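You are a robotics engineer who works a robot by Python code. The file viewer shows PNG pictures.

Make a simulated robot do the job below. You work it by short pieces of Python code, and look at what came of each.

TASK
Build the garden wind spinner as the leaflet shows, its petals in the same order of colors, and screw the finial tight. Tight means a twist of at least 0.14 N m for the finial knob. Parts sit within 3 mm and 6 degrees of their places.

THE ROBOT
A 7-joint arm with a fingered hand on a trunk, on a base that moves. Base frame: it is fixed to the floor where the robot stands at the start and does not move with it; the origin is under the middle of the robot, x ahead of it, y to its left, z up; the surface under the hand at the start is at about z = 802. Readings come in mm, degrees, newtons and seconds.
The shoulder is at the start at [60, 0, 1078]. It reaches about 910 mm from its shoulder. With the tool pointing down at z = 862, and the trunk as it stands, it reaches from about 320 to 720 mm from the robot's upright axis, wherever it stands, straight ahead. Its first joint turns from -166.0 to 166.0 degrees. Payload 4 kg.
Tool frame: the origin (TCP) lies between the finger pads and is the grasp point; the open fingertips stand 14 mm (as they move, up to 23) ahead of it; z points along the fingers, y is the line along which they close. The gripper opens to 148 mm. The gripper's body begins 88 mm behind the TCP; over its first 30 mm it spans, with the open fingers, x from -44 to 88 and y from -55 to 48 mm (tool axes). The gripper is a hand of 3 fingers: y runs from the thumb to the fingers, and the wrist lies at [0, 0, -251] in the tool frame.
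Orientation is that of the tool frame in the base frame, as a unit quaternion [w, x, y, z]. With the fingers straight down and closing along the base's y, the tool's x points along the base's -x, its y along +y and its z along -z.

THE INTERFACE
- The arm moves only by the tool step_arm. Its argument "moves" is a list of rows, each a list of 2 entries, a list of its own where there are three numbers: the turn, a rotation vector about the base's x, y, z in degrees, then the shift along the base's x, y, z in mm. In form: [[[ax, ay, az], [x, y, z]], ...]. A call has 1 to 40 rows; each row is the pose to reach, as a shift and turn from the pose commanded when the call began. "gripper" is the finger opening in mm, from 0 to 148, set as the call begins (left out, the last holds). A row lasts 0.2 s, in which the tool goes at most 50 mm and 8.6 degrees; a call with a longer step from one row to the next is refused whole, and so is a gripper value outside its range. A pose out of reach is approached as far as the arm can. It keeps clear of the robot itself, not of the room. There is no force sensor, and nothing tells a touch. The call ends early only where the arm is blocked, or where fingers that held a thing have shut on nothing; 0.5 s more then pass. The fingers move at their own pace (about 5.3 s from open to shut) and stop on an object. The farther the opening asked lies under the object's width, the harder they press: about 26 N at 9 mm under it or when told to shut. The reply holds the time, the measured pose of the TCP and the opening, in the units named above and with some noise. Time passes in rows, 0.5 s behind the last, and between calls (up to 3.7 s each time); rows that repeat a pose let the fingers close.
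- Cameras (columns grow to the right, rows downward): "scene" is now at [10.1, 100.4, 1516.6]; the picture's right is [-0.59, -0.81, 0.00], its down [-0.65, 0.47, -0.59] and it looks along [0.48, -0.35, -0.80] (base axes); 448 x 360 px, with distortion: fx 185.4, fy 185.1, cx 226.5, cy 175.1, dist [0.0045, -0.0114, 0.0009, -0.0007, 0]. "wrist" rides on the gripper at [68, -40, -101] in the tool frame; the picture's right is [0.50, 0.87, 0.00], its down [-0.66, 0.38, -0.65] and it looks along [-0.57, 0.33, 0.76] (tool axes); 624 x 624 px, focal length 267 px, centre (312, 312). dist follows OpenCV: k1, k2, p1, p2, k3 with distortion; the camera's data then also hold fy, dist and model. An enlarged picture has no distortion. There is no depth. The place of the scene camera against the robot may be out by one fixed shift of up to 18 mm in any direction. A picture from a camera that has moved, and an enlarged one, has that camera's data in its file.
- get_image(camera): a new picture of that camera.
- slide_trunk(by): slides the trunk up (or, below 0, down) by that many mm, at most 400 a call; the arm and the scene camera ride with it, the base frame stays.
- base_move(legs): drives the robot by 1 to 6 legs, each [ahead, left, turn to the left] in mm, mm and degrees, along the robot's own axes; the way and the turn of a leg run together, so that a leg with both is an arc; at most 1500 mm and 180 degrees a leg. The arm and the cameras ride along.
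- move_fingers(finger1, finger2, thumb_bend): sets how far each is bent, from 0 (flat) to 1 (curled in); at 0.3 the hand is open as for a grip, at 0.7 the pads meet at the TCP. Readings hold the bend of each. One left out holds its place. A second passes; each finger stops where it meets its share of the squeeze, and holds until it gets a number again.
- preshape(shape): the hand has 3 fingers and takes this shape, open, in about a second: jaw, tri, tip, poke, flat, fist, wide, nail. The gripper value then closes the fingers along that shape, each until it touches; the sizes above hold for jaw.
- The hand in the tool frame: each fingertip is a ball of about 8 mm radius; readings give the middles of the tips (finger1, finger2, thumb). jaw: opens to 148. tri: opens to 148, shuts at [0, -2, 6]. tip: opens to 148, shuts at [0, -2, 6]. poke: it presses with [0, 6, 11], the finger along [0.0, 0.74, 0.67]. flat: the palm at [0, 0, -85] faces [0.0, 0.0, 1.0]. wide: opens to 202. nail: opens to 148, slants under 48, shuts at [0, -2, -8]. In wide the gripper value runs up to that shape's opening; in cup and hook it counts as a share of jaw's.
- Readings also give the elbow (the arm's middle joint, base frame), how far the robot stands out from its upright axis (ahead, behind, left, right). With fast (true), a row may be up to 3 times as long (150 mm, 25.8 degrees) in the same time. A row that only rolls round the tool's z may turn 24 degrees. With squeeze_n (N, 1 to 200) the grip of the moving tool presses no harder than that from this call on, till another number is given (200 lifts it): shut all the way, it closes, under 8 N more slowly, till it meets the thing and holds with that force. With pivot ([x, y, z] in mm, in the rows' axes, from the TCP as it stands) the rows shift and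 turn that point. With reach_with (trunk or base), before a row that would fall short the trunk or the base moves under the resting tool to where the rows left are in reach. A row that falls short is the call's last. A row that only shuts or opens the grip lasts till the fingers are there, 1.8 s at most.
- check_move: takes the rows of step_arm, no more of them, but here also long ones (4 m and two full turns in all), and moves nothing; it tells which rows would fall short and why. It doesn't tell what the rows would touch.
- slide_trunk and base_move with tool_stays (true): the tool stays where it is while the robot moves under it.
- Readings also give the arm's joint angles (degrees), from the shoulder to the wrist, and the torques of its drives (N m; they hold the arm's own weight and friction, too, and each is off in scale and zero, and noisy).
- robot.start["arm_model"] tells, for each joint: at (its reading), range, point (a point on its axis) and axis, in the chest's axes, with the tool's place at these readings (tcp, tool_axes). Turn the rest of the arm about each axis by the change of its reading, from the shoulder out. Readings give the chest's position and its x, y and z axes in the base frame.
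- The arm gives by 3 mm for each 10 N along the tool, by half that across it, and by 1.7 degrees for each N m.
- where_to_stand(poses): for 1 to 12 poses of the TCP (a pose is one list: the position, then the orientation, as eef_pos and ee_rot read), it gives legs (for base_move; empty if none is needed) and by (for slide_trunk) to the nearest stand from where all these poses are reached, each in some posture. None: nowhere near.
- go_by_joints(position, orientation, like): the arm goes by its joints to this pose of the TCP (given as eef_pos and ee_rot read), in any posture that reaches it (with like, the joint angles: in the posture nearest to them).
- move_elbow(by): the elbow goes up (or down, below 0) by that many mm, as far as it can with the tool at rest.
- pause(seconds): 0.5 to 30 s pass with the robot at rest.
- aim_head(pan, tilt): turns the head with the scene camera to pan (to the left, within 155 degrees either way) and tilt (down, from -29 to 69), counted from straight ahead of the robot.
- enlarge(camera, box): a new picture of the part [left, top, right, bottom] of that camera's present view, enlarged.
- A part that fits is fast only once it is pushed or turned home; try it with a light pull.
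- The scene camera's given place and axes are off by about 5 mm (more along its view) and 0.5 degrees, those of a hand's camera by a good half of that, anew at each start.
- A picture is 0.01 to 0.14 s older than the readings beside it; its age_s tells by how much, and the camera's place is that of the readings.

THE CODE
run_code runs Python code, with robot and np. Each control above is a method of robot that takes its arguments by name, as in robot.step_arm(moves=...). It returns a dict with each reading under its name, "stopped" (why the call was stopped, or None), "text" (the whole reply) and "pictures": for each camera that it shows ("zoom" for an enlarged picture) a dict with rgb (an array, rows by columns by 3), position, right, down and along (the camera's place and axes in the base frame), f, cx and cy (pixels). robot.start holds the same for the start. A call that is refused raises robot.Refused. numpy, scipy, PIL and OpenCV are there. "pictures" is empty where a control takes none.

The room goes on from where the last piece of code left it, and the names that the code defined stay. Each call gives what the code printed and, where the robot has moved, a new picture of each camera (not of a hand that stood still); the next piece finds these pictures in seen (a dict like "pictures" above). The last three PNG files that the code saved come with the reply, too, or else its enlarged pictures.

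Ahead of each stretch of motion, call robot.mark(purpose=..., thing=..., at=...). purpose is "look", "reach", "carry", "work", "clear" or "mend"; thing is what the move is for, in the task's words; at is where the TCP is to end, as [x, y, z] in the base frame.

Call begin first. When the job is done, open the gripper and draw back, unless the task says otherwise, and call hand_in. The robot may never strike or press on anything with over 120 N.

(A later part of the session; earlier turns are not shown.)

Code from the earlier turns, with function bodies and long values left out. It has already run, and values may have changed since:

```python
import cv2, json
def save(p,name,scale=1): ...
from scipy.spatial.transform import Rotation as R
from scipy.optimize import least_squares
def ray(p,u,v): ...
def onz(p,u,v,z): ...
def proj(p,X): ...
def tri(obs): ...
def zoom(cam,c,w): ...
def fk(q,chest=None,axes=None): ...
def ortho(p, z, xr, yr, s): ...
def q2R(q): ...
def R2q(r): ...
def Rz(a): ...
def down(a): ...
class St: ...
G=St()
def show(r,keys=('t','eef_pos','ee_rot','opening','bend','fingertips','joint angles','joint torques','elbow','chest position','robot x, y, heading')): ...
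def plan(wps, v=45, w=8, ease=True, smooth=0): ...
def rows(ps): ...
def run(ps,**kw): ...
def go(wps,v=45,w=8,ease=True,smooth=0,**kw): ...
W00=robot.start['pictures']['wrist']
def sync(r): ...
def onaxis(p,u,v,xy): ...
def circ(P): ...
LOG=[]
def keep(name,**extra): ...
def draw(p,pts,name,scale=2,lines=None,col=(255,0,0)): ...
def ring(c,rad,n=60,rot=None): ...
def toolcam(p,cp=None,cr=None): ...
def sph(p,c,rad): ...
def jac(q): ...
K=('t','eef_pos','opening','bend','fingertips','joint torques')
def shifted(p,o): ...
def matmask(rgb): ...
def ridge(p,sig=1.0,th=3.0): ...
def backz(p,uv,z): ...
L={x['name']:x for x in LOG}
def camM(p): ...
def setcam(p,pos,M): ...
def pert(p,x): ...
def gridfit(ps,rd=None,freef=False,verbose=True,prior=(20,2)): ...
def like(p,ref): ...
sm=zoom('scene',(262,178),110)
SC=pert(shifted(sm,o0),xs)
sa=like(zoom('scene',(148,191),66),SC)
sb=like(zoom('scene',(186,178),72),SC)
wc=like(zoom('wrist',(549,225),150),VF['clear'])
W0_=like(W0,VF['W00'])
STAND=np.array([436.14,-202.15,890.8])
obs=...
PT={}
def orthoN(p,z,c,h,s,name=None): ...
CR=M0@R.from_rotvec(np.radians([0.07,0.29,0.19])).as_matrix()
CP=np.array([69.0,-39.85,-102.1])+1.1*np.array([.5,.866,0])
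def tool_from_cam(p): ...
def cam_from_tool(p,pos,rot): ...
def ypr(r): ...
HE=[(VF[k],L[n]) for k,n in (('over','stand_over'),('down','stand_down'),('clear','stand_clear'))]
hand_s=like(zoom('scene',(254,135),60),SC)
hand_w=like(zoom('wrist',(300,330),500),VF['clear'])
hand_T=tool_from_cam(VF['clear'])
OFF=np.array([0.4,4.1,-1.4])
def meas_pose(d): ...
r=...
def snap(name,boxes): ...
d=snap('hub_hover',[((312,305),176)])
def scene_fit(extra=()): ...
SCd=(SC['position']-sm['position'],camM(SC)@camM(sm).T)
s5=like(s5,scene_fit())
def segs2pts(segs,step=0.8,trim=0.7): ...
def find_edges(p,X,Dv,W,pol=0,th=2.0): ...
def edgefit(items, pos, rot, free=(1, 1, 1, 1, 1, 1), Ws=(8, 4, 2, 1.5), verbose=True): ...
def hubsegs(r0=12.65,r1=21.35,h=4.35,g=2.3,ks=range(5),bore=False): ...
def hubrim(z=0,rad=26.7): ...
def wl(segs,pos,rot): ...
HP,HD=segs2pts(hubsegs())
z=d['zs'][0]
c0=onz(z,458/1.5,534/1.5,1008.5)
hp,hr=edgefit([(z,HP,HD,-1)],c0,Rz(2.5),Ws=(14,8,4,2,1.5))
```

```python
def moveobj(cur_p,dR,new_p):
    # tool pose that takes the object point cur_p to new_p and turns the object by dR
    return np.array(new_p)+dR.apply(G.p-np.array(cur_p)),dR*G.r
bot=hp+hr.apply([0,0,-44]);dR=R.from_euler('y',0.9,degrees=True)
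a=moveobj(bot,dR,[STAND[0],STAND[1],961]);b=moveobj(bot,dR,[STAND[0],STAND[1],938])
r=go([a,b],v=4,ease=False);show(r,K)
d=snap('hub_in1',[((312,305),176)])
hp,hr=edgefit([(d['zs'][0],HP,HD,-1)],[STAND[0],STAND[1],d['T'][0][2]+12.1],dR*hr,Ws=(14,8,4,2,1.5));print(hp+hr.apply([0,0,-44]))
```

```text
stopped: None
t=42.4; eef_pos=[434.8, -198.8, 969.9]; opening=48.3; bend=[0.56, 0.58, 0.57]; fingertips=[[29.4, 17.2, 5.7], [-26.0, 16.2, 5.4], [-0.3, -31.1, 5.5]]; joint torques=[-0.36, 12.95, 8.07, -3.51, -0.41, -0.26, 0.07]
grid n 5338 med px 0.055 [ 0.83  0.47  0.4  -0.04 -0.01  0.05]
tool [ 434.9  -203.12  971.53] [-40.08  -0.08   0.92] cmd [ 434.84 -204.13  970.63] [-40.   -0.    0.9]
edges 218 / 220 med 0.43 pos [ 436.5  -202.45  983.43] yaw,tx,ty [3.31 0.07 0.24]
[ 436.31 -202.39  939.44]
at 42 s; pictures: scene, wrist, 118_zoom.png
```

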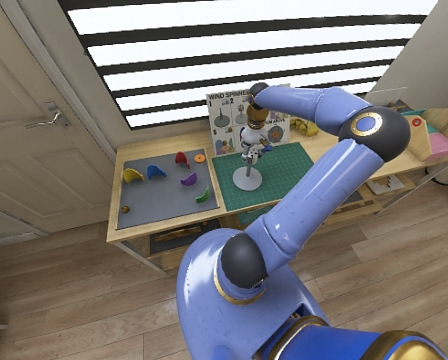

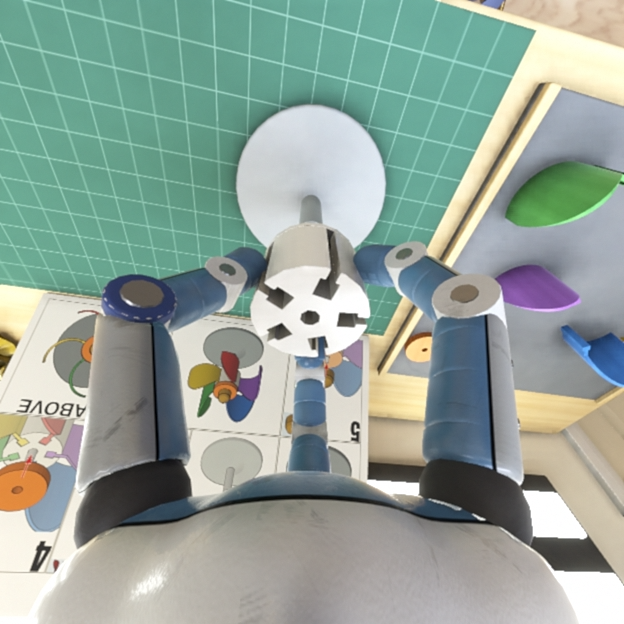

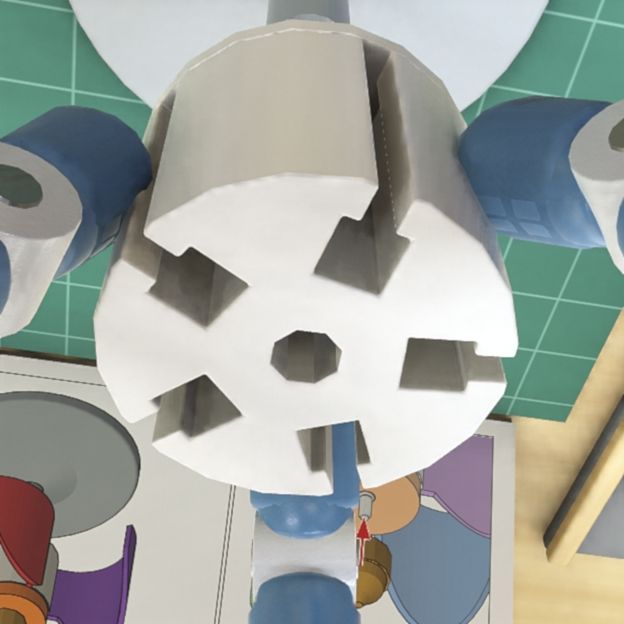

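```python
e=[x for x in LOG if x['name']=='hub_above'][0];mp,mr=meas_pose(e)
mp=mp+(np.array([543.45,142.45,851.5])-[543.9,141.65,851.54])
gz=cam_from_tool(e['g'],mp,mr);yz=cam_from_tool(e['y'],mp,mr);bz=cam_from_tool(e['b'],mp,mr)
ZT=807.4
top=np.array([onz(gz,u/1.5,v/1.5,ZT+40) for u,v in [(415,194),(571,288),(571,445),(419,360)]]);print(top,top.mean(0),np.linalg.norm(top-np.roll(top,1,0),axis=1))
c=top.mean(0);u_=(top[0]+top[3]-top[1]-top[2]);psi=np.degrees(np.arctan2(u_[1],u_[0]));print(psi)
loc=lambda X:Rz(-psi).apply(X-c)
print('neck',[loc(onz(gz,u/1.5,v/1.5,ZT+40)) for u,v in [(161,92),(166,173),(413,241),(416,314)]])
print('root bottom',[loc(onz(gz,u/1.5,v/1.5,ZT)) for u,v in [(886,338),(877,458)]])
P=[loc(onz(gz,u/1.5,v/1.5,ZT)) for u,v in [(218,204),(165,240),(125,300),(103,380),(98,450),(108,550),(145,670),(185,750),(219,799)]];print(np.array(P),circ(P))
top=np.array([onz(yz,u/1.5,v/1.5,ZT) for u,v in [(156,94),(220,82)]]);print(top)
P=[onz(yz,u/1.5,v/1.5,ZT) for u,v in [(247,197),(290,238),(350,263),(420,275),(500,276),(580,263),(640,244),(694,218)]];print(np.array(P),circ(P))
```

```text
[[452.88  52.26 847.4 ]
 [456.35  59.27 847.4 ]
 [463.34  55.96 847.4 ]
 [459.93  48.76 847.4 ]] [458.12  54.06 847.4 ] [7.87 7.82 7.74 7.97]
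-115.8116395018182
neck [array([16.05, -1.75,  0.  ]), array([16.21,  1.86,  0.  ]), array([ 4.09, -1.69,  0.  ]), array([4.06, 1.73, 0.  ])]
root bottom [array([ -3.2,  -3.8, -40. ]), array([ -3.37,   3.92, -40.  ])]
[[ 40.78  12.13 -40.  ]
 [ 44.44  16.25 -40.  ]
 [ 47.5   21.55 -40.  ]
 [ 49.62  27.74 -40.  ]
 [ 50.57  32.86 -40.  ]
 [ 50.77  39.87 -40.  ]
 [ 49.19  47.85 -40.  ]
 [ 46.91  52.87 -40.  ]
 [ 44.73  55.67 -40.  ]] (array([16.58, 36.47]), np.float64(34.31841128389913), array([ 0.  ,  0.1 ,  0.01, -0.15, -0.14,  0.04,  0.22,  0.16, -0.25]))
[[700.32 193.84 807.4 ]
 [697.62 201.21 807.4 ]]
[[721.1  208.44 807.4 ]
 [729.9  215.52 807.4 ]
 [735.24 224.41 807.4 ]
 [737.61 234.17 807.4 ]
 [737.38 244.77 807.4 ]
 [733.91 254.54 807.4 ]
 [729.24 261.21 807.4 ]
 [723.15 266.54 807.4 ]] (array([703.35, 238.1 ]), np.float64(34.669495994291154), array([-0.1 ,  0.18,  0.04, -0.18,  0.01,  0.03,  0.04, -0.02]))
at 42 s; pictures: none, as the robot has not moved
```

```python
def oncyl(p,u,v,c,rad,far=True):
    o,dv=ray(p,u,v);a=dv[:2]@dv[:2];b=2*dv[:2]@(o[:2]-c);cc=(o[:2]-c)@(o[:2]-c)-rad**2
    s=(-b+(1 if far else -1)*np.sqrt(max(b*b-4*a*cc,0)))/2/a;return o+s*dv
cy=np.array([703.35,238.1]);rooty=np.array([698.97,197.5])+4*np.array([np.cos(.38),np.sin(.38)])
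psy=np.degrees(np.arctan2(*(cy-rooty)[::-1])-np.arctan2(36,16));print(psy,np.linalg.norm(cy-rooty),np.hypot(36,16))
for u,v in [(283,470),(300,540),(322,600),(360,680),(400,742),(450,805),(500,848),(545,870),(585,874),(620,866),(660,836),(695,785),(725,720),(742,640),(750,520),(746,380)]:
    X=oncyl(yz,u/1.5,v/1.5,cy,34.6);print(round(np.degrees(np.arctan2(*(X[:2]-cy)[::-1]))-psy+90,1),round(X[2]-ZT,1),end=' | ')
print()
cg=(c+Rz(psi).apply([16.3,36.2,0]))[:2]
for u,v in [(668,222),(620,282),(560,334),(480,387),(400,426),(320,455),(240,472),(170,477),(118,467),(57,420)]:
    X=oncyl(wc,u/1.5,v/1.5,cg,37.8,False);print(round((np.degrees(np.arctan2(*(X[:2]-cg)[::-1]))-psi+90)%360,1),round(X[2]-ZT,1),end=' | ')
print()
def tcam(p): return setcam(p,CP,CR)
def onplane(p,u,v,n,k):
    o,dv=ray(p,u,v);return o+dv*(k-o@n)/(dv@n)
Tp,Tr=hand_T
for nm,a,b in (('thumb dip',(780,689),(359,440)),('f1 pip',(438,773),(1112,526)),('f1 dip',(436,878),(964,406))):
    X,er=tri([(hand_s,a[0]/2.5,a[1]/2.5),(hand_w,b[0]/2,b[1]/2)]);X=Tr.inv().apply(X-Tp);print(nm,X,er,X@[.866,.5,0],X@[.5,-.866,0])
zz=tcam(L['stand_lift']['z']);f1n=np.array([.5,-.866,0])
for nm,p,s,pts in (('shut',zz,1.5,[(612,155),(841,277)]),('80',tcam(hand_w),2,[(964,406),(1112,526)]),('48',tcam(d['zs'][0]),1,[(641,131)]),('148',tcam(W00),1,[(496,222),(508,291)])):
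    print(nm,[(round(X@[.866,.5,0],1),round(X[2],1)) for X in [onplane(p,u/s,v/s,f1n,10.5) for u,v in pts]])
```

```text
22.988021449032306 39.12197621163919 39.395431207184416
0.4 38.9 | 5.6 45.6 | 13.0 50.6 | 23.1 57.3 | 32.1 62.5 | 41.9 67.8 | 51.1 71.4 | 59.2 73.2 | 66.5 73.4 | 73.2 72.6 | 81.5 69.8 | 89.9 65.0 | 98.3 58.9 | 105.5 51.0 | 113.8 38.4 | 122.0 22.7 | 
11.8 48.2 | 42.0 67.4 | 57.2 72.8 | 71.9 73.5 | 84.2 69.5 | 95.8 62.0 | 107.2 50.4 | 117.6 36.1 | 124.1 22.0 | 124.4 0.9 | 
thumb dip [  4.11 -52.08 -11.32] [0.13, 0.13] -22.481485552462967 47.1586184910216
f1 pip [ 57.81  25.69 -43.59] [0.32, 0.32] 62.90733727692436 6.658937970812706
f1 dip [ 54.57  23.04 -10.77] [0.84, 0.84] 58.77853953607104 7.336606710002633
shut [(np.float64(23.3), np.float64(-15.2)), (np.float64(38.0), np.float64(-41.3))]
80 [(np.float64(57.4), np.float64(-16.9)), (np.float64(61.3), np.float64(-47.6))]
48 [(np.float64(46.9), np.float64(-15.0))]
148 [(np.float64(74.7), np.float64(-20.3)), (np.float64(63.4), np.float64(-49.1))]
at 42 s; pictures: none, as the robot has not moved
```

```python
from scipy.spatial import cKDTree
PS=[0,12,23,32,42,51,59,66,73,82,90,98,106,114,124];PH=[40,49,57,62.5,67.6,71.3,73.1,73.6,73,70,65.5,59.5,51,40,22]
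def blade(s,z,o=0):
    s=np.radians(s);return np.stack(np.broadcast_arrays(16+(36+o)*np.sin(s),36-(36+o)*np.cos(s),z),-1)
hs=lambda s:np.interp(s,PS,PH)
cloud=np.vstack([blade(s,np.linspace(0,hs(s),50),o) for s in np.arange(0,124.1,2) for o in (-1.8,1.8)]+[[[u,v,z] for z in np.arange(0,40.1,2)] for u in np.arange(-4,16,2) for v in ((-4,4) if u<=4 else (-1.8,1.8))])
def fingerpts(rt):
    xs=[9.5,33,47.5,82]
    J=np.array([[rt,6],[np.interp(rt,xs,[24,48.5,58.5,78]),np.interp(rt,xs,[-10.5,-10,-11,-16])],[np.interp(rt,xs,[39.5,57,63,66]),np.interp(rt,xs,[-38,-41,-44,-46])],[35,-88]]);rad=[8.5,10.5,12.5,12]
    P=[];Rr=[];F=[]
    for j,az in enumerate((30,150,270)):
        e=np.array([np.cos(np.radians(az)),np.sin(np.radians(az))])
        for i in range(3):
            for f in np.linspace(0,1,12):
                q=J[i]+f*(J[i+1]-J[i]);P.append([*(q[0]*e),q[1]]);Rr.append(rad[i]+f*(rad[i+1]-rad[i]));F.append(j)
    return np.array(P),np.array(Rr),np.array(F)
def clear(pos,rot,rt,tree):
    P,Rr,F=fingerpts(rt);dd=tree.query(rot.apply(P)+pos)[0]-Rr;return [round(float(dd[F==j].min()),1) for j in range(3)]
def grasp(s,h,o=2.2): return blade(s,h+6,o),down(s-60)
nb=cKDTree(np.vstack([Rz(k*72).apply(cloud+[17,0,0])-[17,0,0] for k in (1,2,3,4)]+[[[-17+4*np.cos(a),4*np.sin(a),z] for z in range(40,64) for a in range(6)]]))
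for s,h in ((20,47),(25,50),(30,52),(35,55),(40,57),(45,59),(55,62)):
    gp,gr=grasp(s,h);print(s,h,round(hs(s)-h,1),[clear(gp,gr,rt,nb) for rt in (11,18,22)])
def petalsegs(top=True):
    S=[([-4,-4,40],[-4,4,40]),([-4,4,40],[4,4,40]),([4,-4,40],[-4,-4,40]),([4,1.8,40],[16,1.8,40]),([4,-1.8,40],[16,-1.8,40])]
    return S
def petallines():
    s=np.array(PS);ss=np.arange(0,124.1,4)
    Ls=[np.array(x,float) for x in petalsegs()]+[blade(s,hs(s),o) for o in (-1.8,1.8)]+[blade(ss,0,o) for o in (-1.8,1.8)]
    Ls+=[np.array([[u,v,0],[u,v,40.]]) for u in (-4,4) for v in (-4,4)]+[np.array([[-4,-4,0],[-4,4,0],[4,4,0],[4,-4,0],[-4,-4,0.]])]+[blade(124,np.array([0,22.]),o) for o in (-1.8,1.8)]
    return Ls
PET={}
ends=dict(y=(sa,180,268),b=(sa,474,218),r=(sb,331,186))
for k in 'ybr':
    p,u,v=ends[k];E=onz(p,u/2,v/2,ZT);o=obs[k+'_root'][0];Rt_=onz(*o,ZT+40);e0=blade(124,0)
    PET[k]=(np.r_[Rt_[:2],ZT],np.degrees(np.arctan2(*(E-Rt_)[1::-1])-np.arctan2(e0[1],e0[0])))
PET['g']=(np.r_[c[:2],ZT],psi);PET['p']=(np.r_[onz(*obs['p_root'][0],ZT+40)[:2],ZT],-146.)
tp=petalsegs()+[(blade(PS[i],PH[i],o),blade(PS[i+1],PH[i+1],o)) for i in range(11) for o in (-1.8,1.8)]
TP,TD=segs2pts(tp,1.5)
for k in PET:
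    pp,rr_=edgefit([(sa if k in 'yb' else sb,TP,TD,0),(W0_,TP,TD,0)],PET[k][0],Rz(PET[k][1]),free=(1,1,0,0,0,1),Ws=(3,2,1.5));PET[k]=(pp,rr_.as_euler('zxy',degrees=True)[0])
allp=sum([wl(petallines(),PET[k][0],Rz(PET[k][1])) for k in PET],[])
draw(sb,None,'a.png',3,allp,(255,255,255));draw(W0_,None,'b.png',2,allp,(255,255,255))
order='pbgyr'
for i,k in enumerate(order[:-1]):
    tr=cKDTree(np.vstack([Rz(PET[j][1]).apply(cloud)+PET[j][0] for j in order[i+1:]]));gp,gr=grasp(35,55)
    print(k,clear(Rz(PET[k][1]).apply(gp)+PET[k][0],Rz(PET[k][1])*gr,22,tr))
```

```text
20 47 7.8 [[20.6, 35.6, 14.4], [15.5, 34.4, 9.1], [12.7, 33.9, 5.6]]
25 50 8.2 [[22.5, 39.0, 15.9], [17.0, 38.1, 11.0], [13.9, 37.9, 7.8]]
30 52 9.3 [[23.8, 41.7, 17.1], [18.1, 41.6, 12.4], [14.9, 42.0, 9.4]]
35 55 9.0 [[25.6, 45.0, 19.3], [19.7, 45.9, 14.4], [16.3, 46.7, 11.4]]
40 57 9.6 [[26.9, 48.4, 21.6], [20.8, 50.1, 16.5], [17.4, 51.4, 13.4]]
45 59 9.8 [[28.1, 52.2, 24.5], [22.0, 54.6, 19.3], [18.6, 56.3, 16.0]]
55 62 10.2 [[30.0, 56.7, 31.5], [23.8, 61.8, 26.2], [20.3, 64.9, 22.6]]
edges 245 / 258 med 0.27 pos [703.11 199.15 807.4 ] yaw,tx,ty [22.27  0.    0.  ]
edges 247 / 258 med 0.25 pos [664.94 108.56 807.4 ] yaw,tx,ty [21.56  0.    0.  ]
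edges 246 / 258 med 0.18 pos [647.03  -7.25 807.4 ] yaw,tx,ty [-17.57   0.     0.  ]
edges 253 / 258 med 0.31 pos [457.28  53.4  807.4 ] yaw,tx,ty [-114.67    0.      0.  ]
edges 235 / 258 med 0.39 pos [580.27  62.04 807.4 ] yaw,tx,ty [-143.78    0.      0.  ]
p [59.5, 44.4, 78.2]
b [52.1, 53.1, 61.0]
g [151.6, 195.8, 207.0]
y [191.3, 194.7, 144.2]
at 42 s; pictures: a.png, b.png
```

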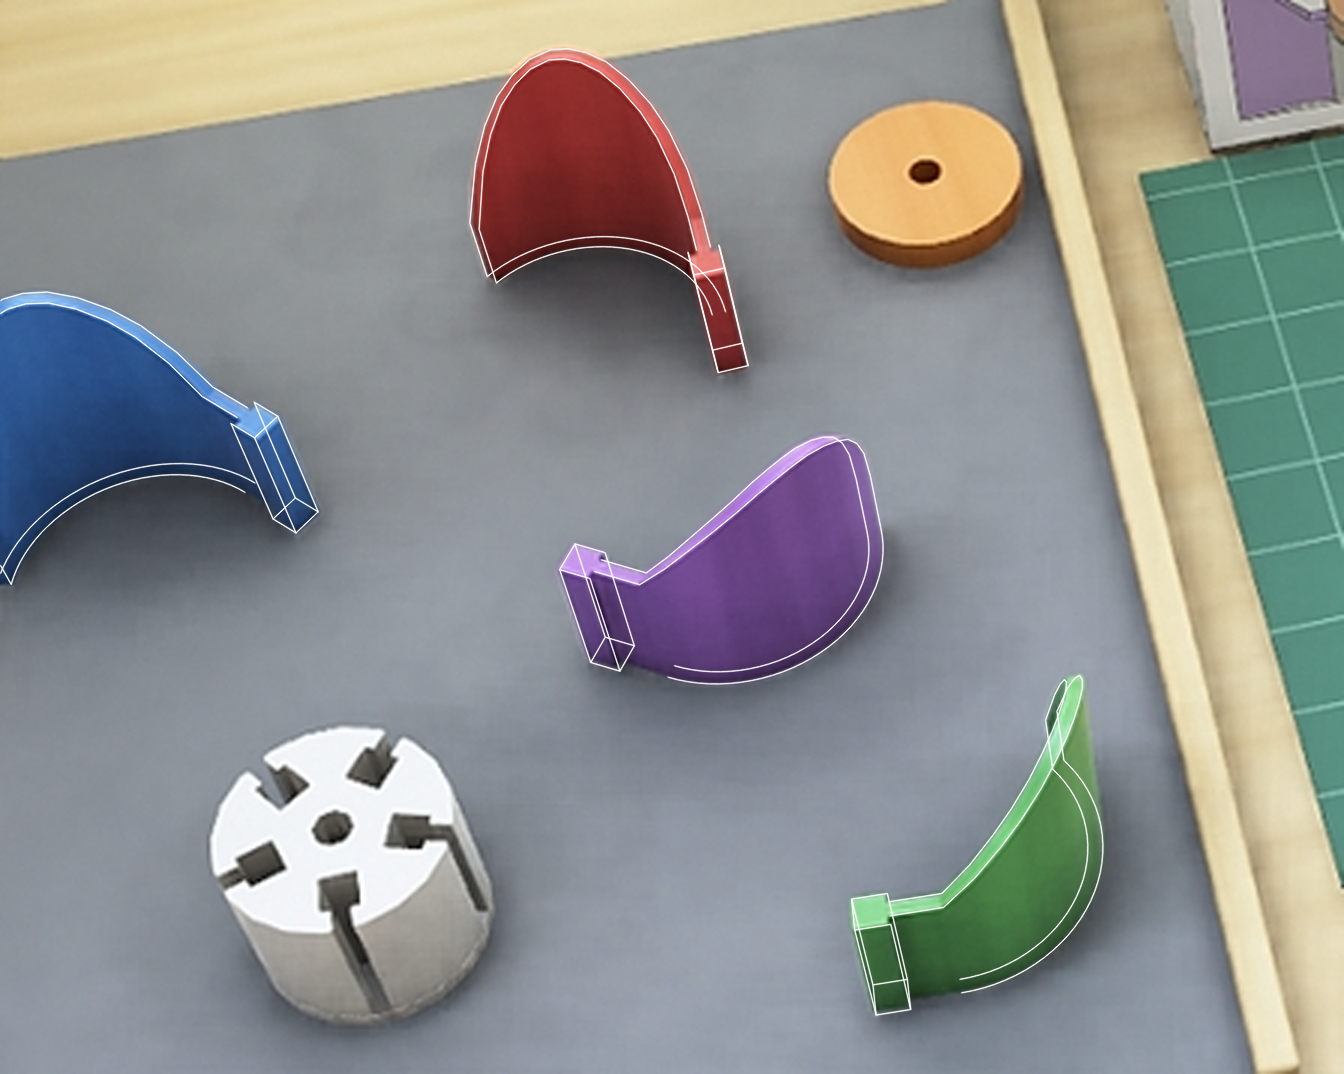

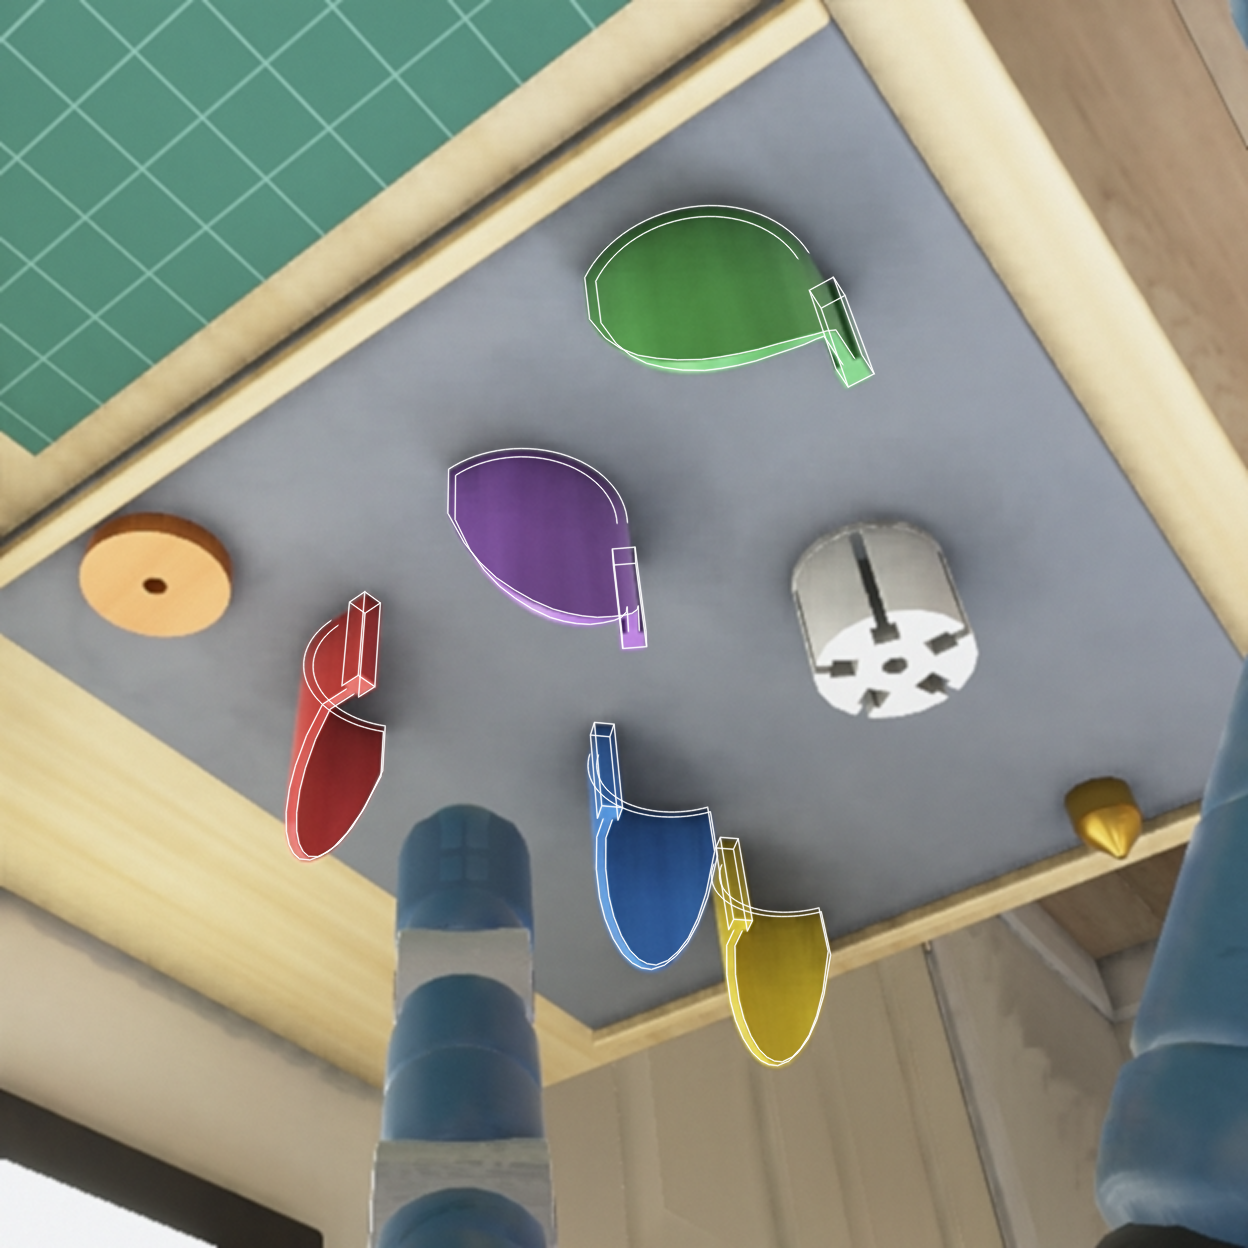

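```python
p0=G.p+[0,0.3,0]
ps=plan([(p0+[0,0,-45],G.r)],v=10)+[(p0+[0,0,-48],G.r),(p0+[0,0,-50],G.r)]
r=run(ps);show(r,K)
d=snap('hub_in2',[((312,305),176)])
hp,hr=edgefit([(d['zs'][0],HP,HD,-1)],[STAND[0],STAND[1],d['T'][0][2]+12.1],hr,Ws=(14,8,4,2,1.5));print(hp+hr.apply([0,0,-44]))
```

```text
stopped: None
t=44.2; eef_pos=[433.8, -200.1, 920.8]; opening=48.3; bend=[0.56, 0.58, 0.57]; fingertips=[[29.4, 17.2, 5.7], [-26.0, 16.2, 5.4], [-0.3, -31.1, 5.5]]; joint torques=[-1.12, 11.28, 6.09, -1.99, -0.15, -0.34, 0.09]
grid n 5302 med px 0.047 [ 0.77  1.27  1.26 -0.01  0.02  0.03]
tool [ 434.64 -203.08  923.43] [-40.1   -0.15   0.8 ] cmd [ 434.84 -203.83  920.63] [-40.   -0.    0.9]
edges 207 / 220 med 0.47 pos [ 435.95 -202.37  935.95] yaw,tx,ty [ 3.31 -0.13 -0.12]
[ 436.05 -202.47  891.95]
at 44 s; pictures: scene, wrist, 122_zoom.png
```

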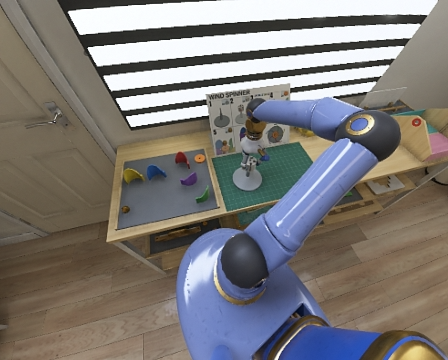

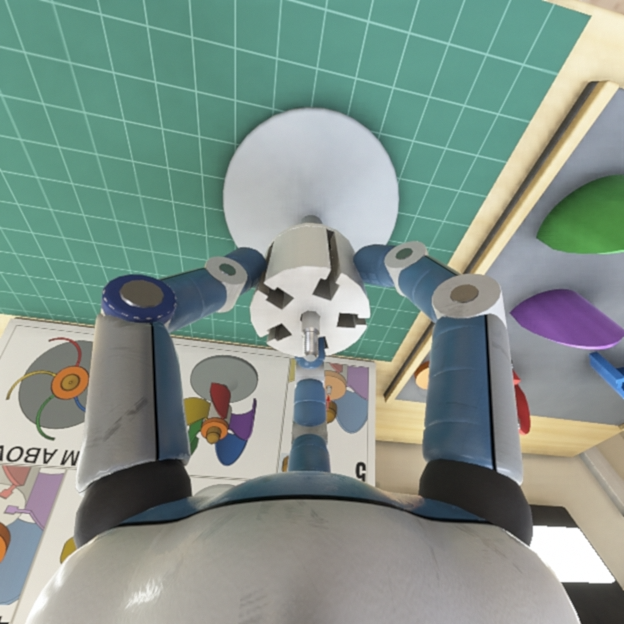

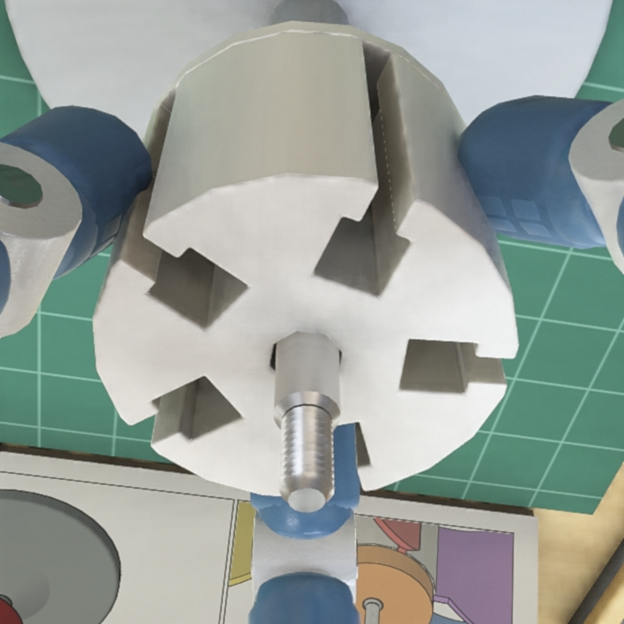

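```python
robot.mark(purpose='work',thing='hub',at=[435,-199,920])
r=go([(G.p+[0,0,-3.5],G.r)],v=2,ease=False);show(r,K)
d=snap('hub_in3',[((312,305),176)])
hp,hr=edgefit([(d['zs'][0],HP,HD,-1)],hp,hr,Ws=(14,8,4,2,1.5));print(hp+hr.apply([0,0,-44]))
s5=zoom('scene',(251,165),50);s5=like(s5,scene_fit());d['s']=s5
draw(s5,None,'b.png',3,wl(hubsegs()+hubrim()+hubrim(-44),hp,hr))
draw(d['zs'][0],[STAND+[0,0,67.4]],'a.png',2,wl(hubsegs()+hubrim()+hubrim(-44)+hubrim(-40),hp,hr))
```

```text
stopped: None
t=44.8; eef_pos=[435.0, -200.0, 921.0]; opening=48.9; bend=[0.57, 0.58, 0.57]; fingertips=[[28.1, 15.8, 5.9], [-26.0, 16.2, 5.4], [0.0, -32.6, 6.0]]; joint torques=[-1.22, 8.88, 3.44, -0.79, -0.19, -0.61, 0.12]
grid n 5276 med px 0.045 [0.1  0.45 0.37 0.01 0.01 0.04]
tool [ 434.68 -202.9   922.76] [-40.08  -0.18   0.75] cmd [ 434.84 -203.83  917.13] [-40.   -0.    0.9]
edges 205 / 220 med 0.48 pos [ 435.94 -202.44  935.98] yaw,tx,ty [ 3.21  0.05 -0.11]
[ 436.02 -202.4   891.98]
grid n 3884 med px 0.045 [ 0.6  -0.56  1.4   0.06  0.06 -0.  ]
at 45 s; pictures: scene, wrist, b.png, a.png
```

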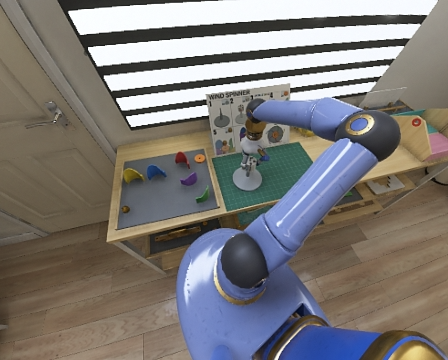

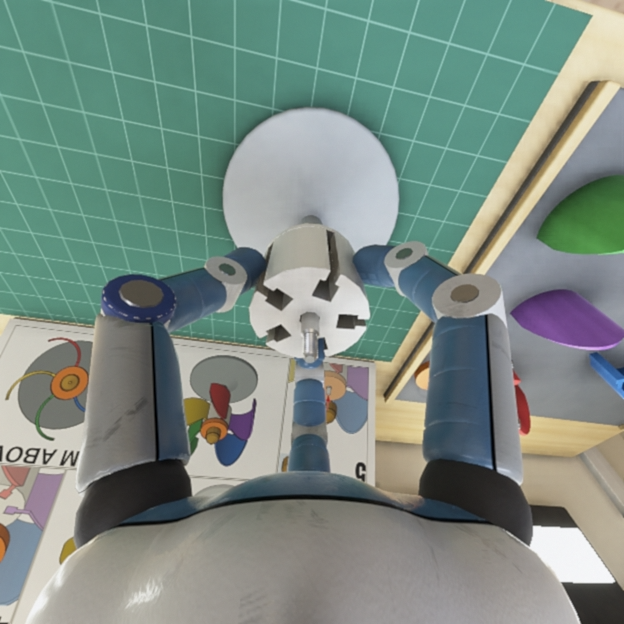

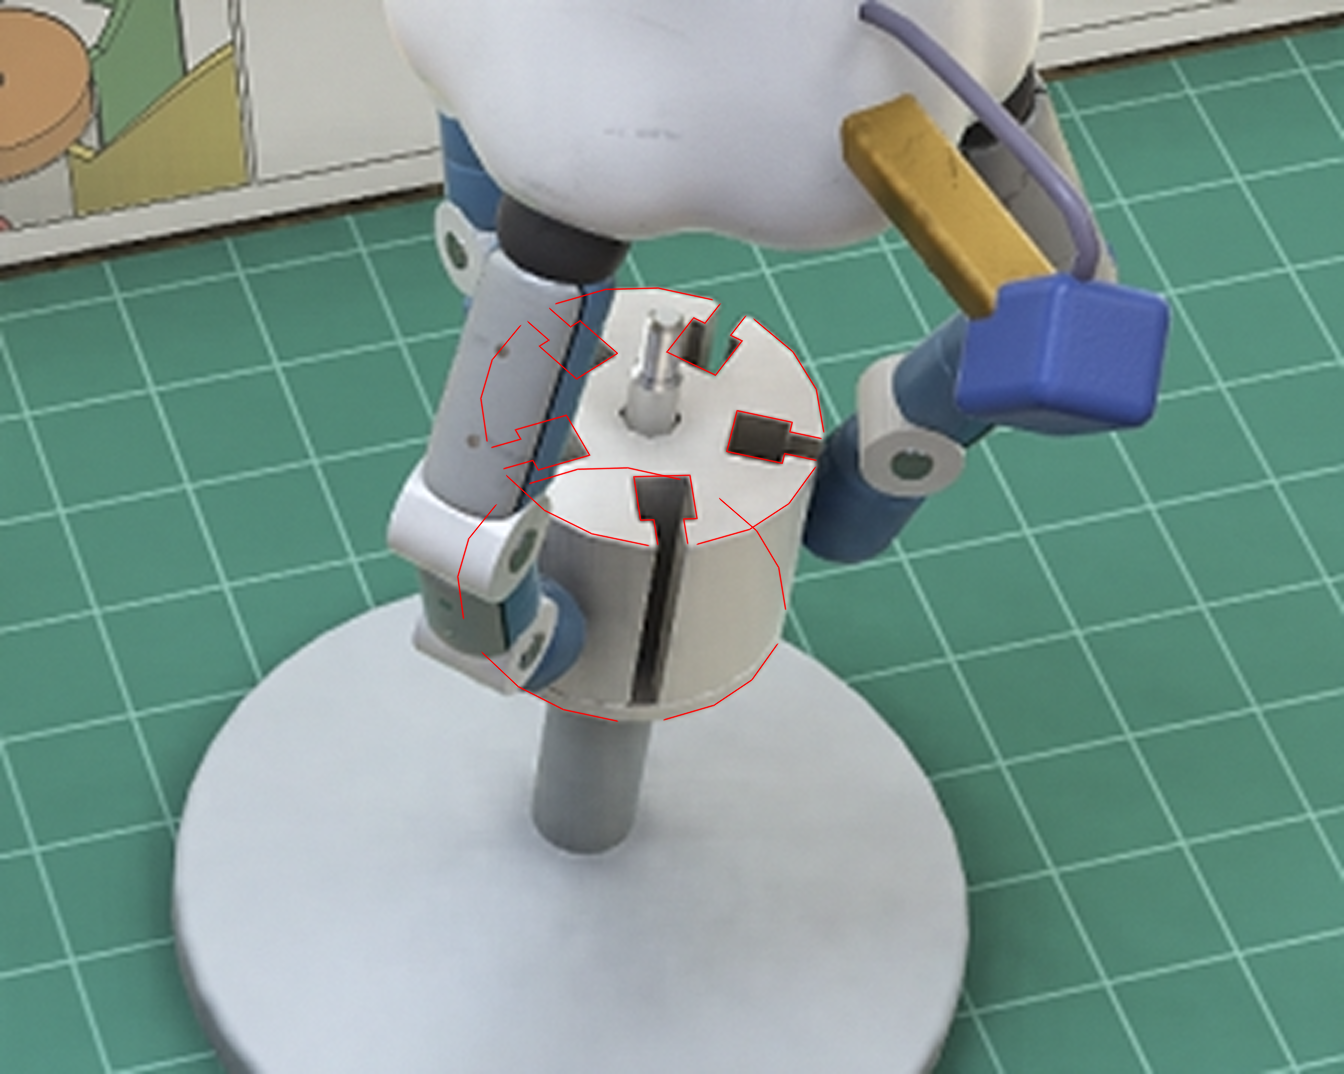

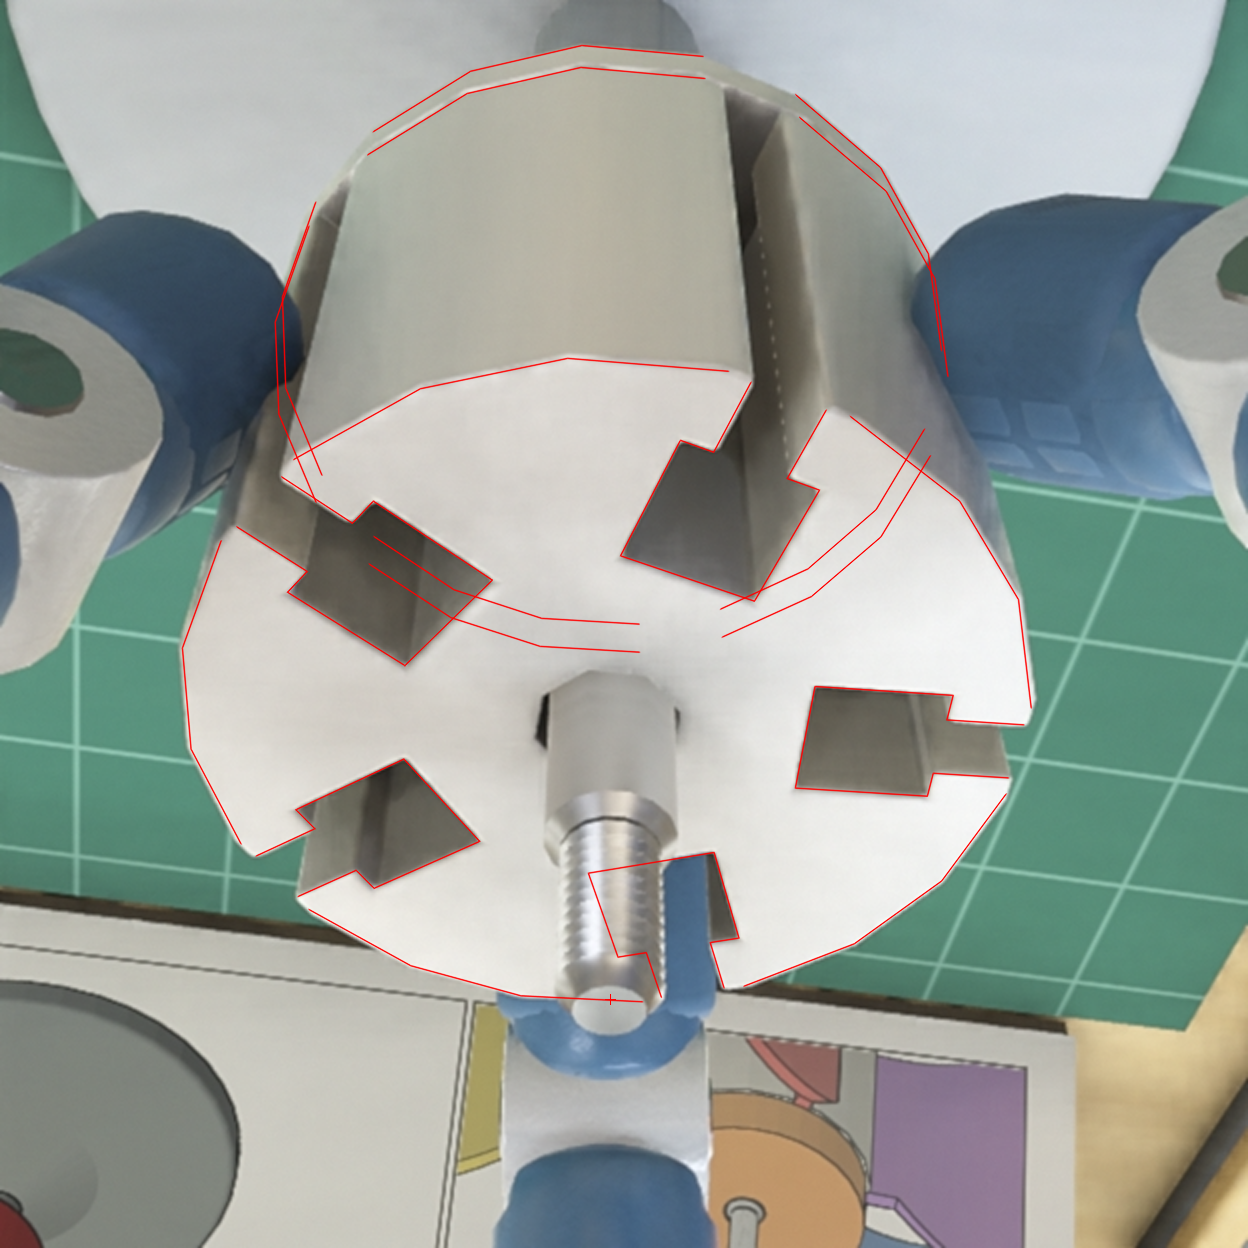

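```python
GS_,GH=30,45
own=cKDTree(cloud);gp,gr=grasp(GS_,GH,2.4)
print([clear(gp+[0,0,dz],gr,22,own) for dz in (0,10,20,30)],clear(gp,gr,12,own),[clear(gp,gr,rt,nb) for rt in (11,18,22)])
def gpose(k,dz=0): return Rz(PET[k][1]).apply(gp)+PET[k][0]+[0,0,dz],Rz(PET[k][1])*gr
robot.mark(purpose='clear',thing='hub',at=[436,-198,990])
ps=[(G.p+[0,0,4],G.r),(G.p+[0,0,5.5],G.r),(G.p+[0,0,6],G.r),(G.p+[0,0,7],G.r),(G.p+[0,0,20],G.r),(G.p+[0,0,48],down(-42)),(G.p+[0,0,75],down(-48))]
r=run(ps,gripper=72);show(r,K)
d=snap('hub_left',[((312,240),130)])
hp,hr=edgefit([(d['zs'][0],HP,HD,-1)],hp,hr,Ws=(14,8,4,2,1.5))
tp_,tr_=gpose('p')
robot.mark(purpose='reach',thing='purple petal',at=(tp_+OFF).round().tolist())
r=go([(tp_+[0,0,75],Rz(20)*tr_),(tp_+[0,0,38],tr_)],v=45,w=8.4,smooth=1,gripper=28);show(r)
def tray_look(k,name):
    d=keep(name);mp,mr=meas_pose(d);w=cam_from_tool(d['w'],mp,mr)
    uv=proj(w,Rz(PET[k][1]).apply(cloud)+PET[k][0]);c=(uv.min(0)+uv.max(0))/2;wd=max((uv.max(0)-uv.min(0)).max()+16,104)
    z=cam_from_tool(zoom('wrist',c,wd),mp,mr);d['z']=z;print('meas',mp,ypr(mr),'cmd',G.p,ypr(G.r));return d
d=tray_look('p','p_above')
draw(d['z'],None,'a.png',2,wl(petallines(),PET['p'][0],Rz(PET['p'][1])),(255,255,255))
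```

```text
[[9.3, 6.7, 6.7], [9.3, 6.7, 7.8], [9.4, 6.7, 11.7], [11.3, 7.1, 17.3]] [-0.7, -0.7, -0.7] [[20.5, 40.1, 13.5], [15.3, 39.8, 9.2], [12.2, 40.1, 6.4]]
stopped: None
t=46.7; eef_pos=[437.2, -200.0, 991.6]; opening=71.5; bend=[0.51, 0.51, 0.51]; fingertips=[[37.6, 22.4, 6.2], [-38.4, 21.7, 6.2], [-0.1, -44.1, 5.1]]; joint torques=[-0.88, 11.54, 7.32, -3.64, -0.07, 0.09, 0.08]
grid n 5922 med px 0.074 [-0.1   0.98  0.58 -0.08 -0.09  0.09]
tool [ 436.65 -203.04  993.59] [-47.95  -0.32  -0.32] cmd [ 434.84 -203.83  992.13] [-48.   0.   0.]
edges 216 / 220 med 0.56 pos [ 435.86 -202.38  936.37] yaw,tx,ty [ 3.02 -0.16  0.2 ]
stopped: None
t=50.4; eef_pos=[553.0, 43.4, 894.2]; ee_rot=[0.001, 0.999, 0.053, -0.001]; opening=28.2; bend=[0.63, 0.63, 0.62]; fingertips=[[19.4, 11.4, 6.0], [-19.6, 10.8, 6.6], [-0.3, -21.8, 5.8]]; joint angles=[-132.6, -38.3, -126.8, 111.4, -39.8, 50.9, 110.9]; joint torques=[-0.33, 14.32, 6.07, -3.35, 0.03, 0.03, 0.04]; elbow=[303.5, -59.3, 1329.8]; chest position=[69.5, 89.5, 1077.5]; robot x, y, heading=[70.6, 88.7, 0.2]
meas [553.36  38.71 895.77] [-173.99   -0.13    0.2 ] cmd [553.5   39.02 896.4 ] [-173.78    0.      0.  ]
at 50 s; pictures: scene, wrist, a.png
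```

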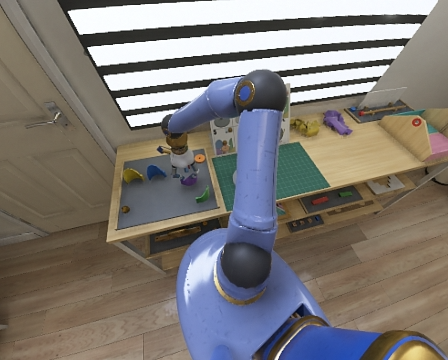

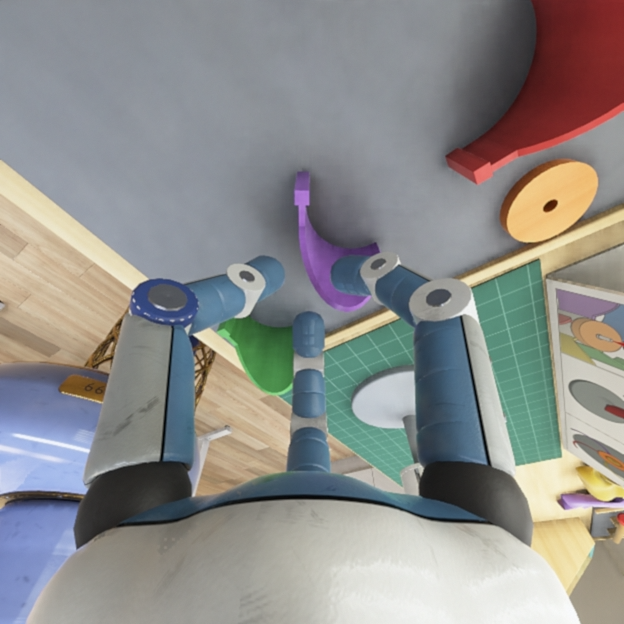

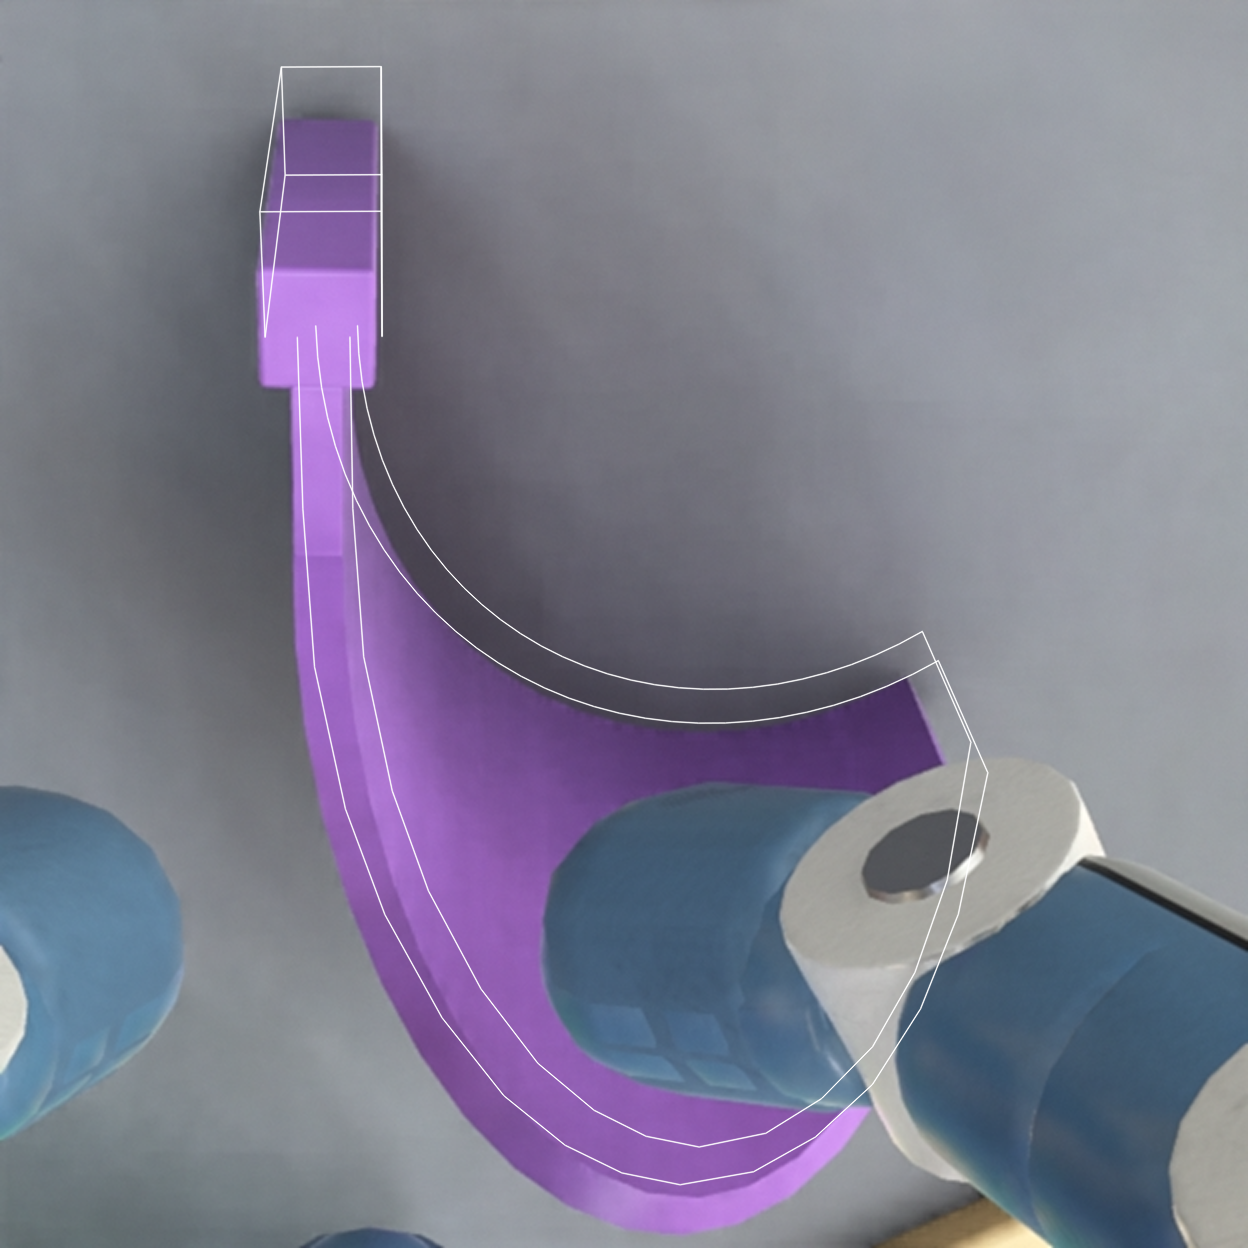

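```python
mp,mr=meas_pose(d);w=cam_from_tool(d['w'],mp,mr)
zs_=[like(zoom('wrist',c,150),w) for c in ((510,335),(505,420),(370,400))]
d['cam']=pert(w,gridfit([w]+zs_,prior=(5,.5)));HE.append((d['cam'],d))
def handeye():
    global CP,CR,OFF
    def res(x):
        o=[]
        CRn=CR@R.from_rotvec(np.radians(x[5:8])).as_matrix();CPn=CP+[x[0],x[1],0]
        for cam,dd in HE:
            Rt=camM(cam)@CRn.T;P=cam['position']-Rt@CPn;mp,mr=meas_pose(dd)
            o+=list((mp-x[2:5]-P)/.5)+list((np.degrees((mr*R.from_matrix(Rt).inv()).as_rotvec()))/.1)
        return np.array(o)
    s=least_squares(res,np.zeros(8));x=s.x;print('dx',x);print(s.fun.reshape(-1,6)*[.5,.5,.5,.1,.1,.1])
    CR=CR@R.from_rotvec(np.radians(x[5:8])).as_matrix();CP=CP+[x[0],x[1],0];OFF=OFF+x[2:5];G.p=G.p-x[2:5];print('CP',CP,'OFF',OFF)
handeye()
z=like(d['z'],d['cam']);print(tool_from_cam(z)[0],G.p)
draw(z,None,'a.png',2,wl(petallines(),PET['p'][0],Rz(PET['p'][1])),(255,255,255))
d['cap']=like(zoom('wrist',(549,201),110),z);d['red']=like(zoom('wrist',(530,95),188),z)
```

```text
grid n 13353 med px 0.038 [ 4.43  1.79  0.37  0.05  0.05 -0.05]
dx [ 1.98 -1.34 -2.52 -0.44 -0.57 -0.04  0.01 -0.03]
[[ 0.26 -0.17 -0.5  -0.02  0.03  0.01]
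 [-0.14  0.44  0.13 -0.07 -0.01  0.  ]
 [ 0.09 -0.05  0.22  0.02  0.04 -0.04]
 [ 0.67 -0.08  0.08 -0.02  0.02  0.06]
 [-0.64  0.22  0.25  0.02 -0.03 -0.02]
 [-0.53 -0.59 -0.59 -0.   -0.05 -0.  ]
 [ 0.12  0.18  0.3  -0.03 -0.04 -0.01]
 [ 0.17  0.04 -0.12  0.05  0.05 -0.07]
 [ 0.01  0.    0.23 -0.06 -0.01  0.07]]
CP [  71.53  -40.24 -102.1 ] OFF [-2.12  3.66 -1.97]
[555.88  39.16 896.12] [556.02  39.47 896.97]
at 50 s; pictures: a.png
```

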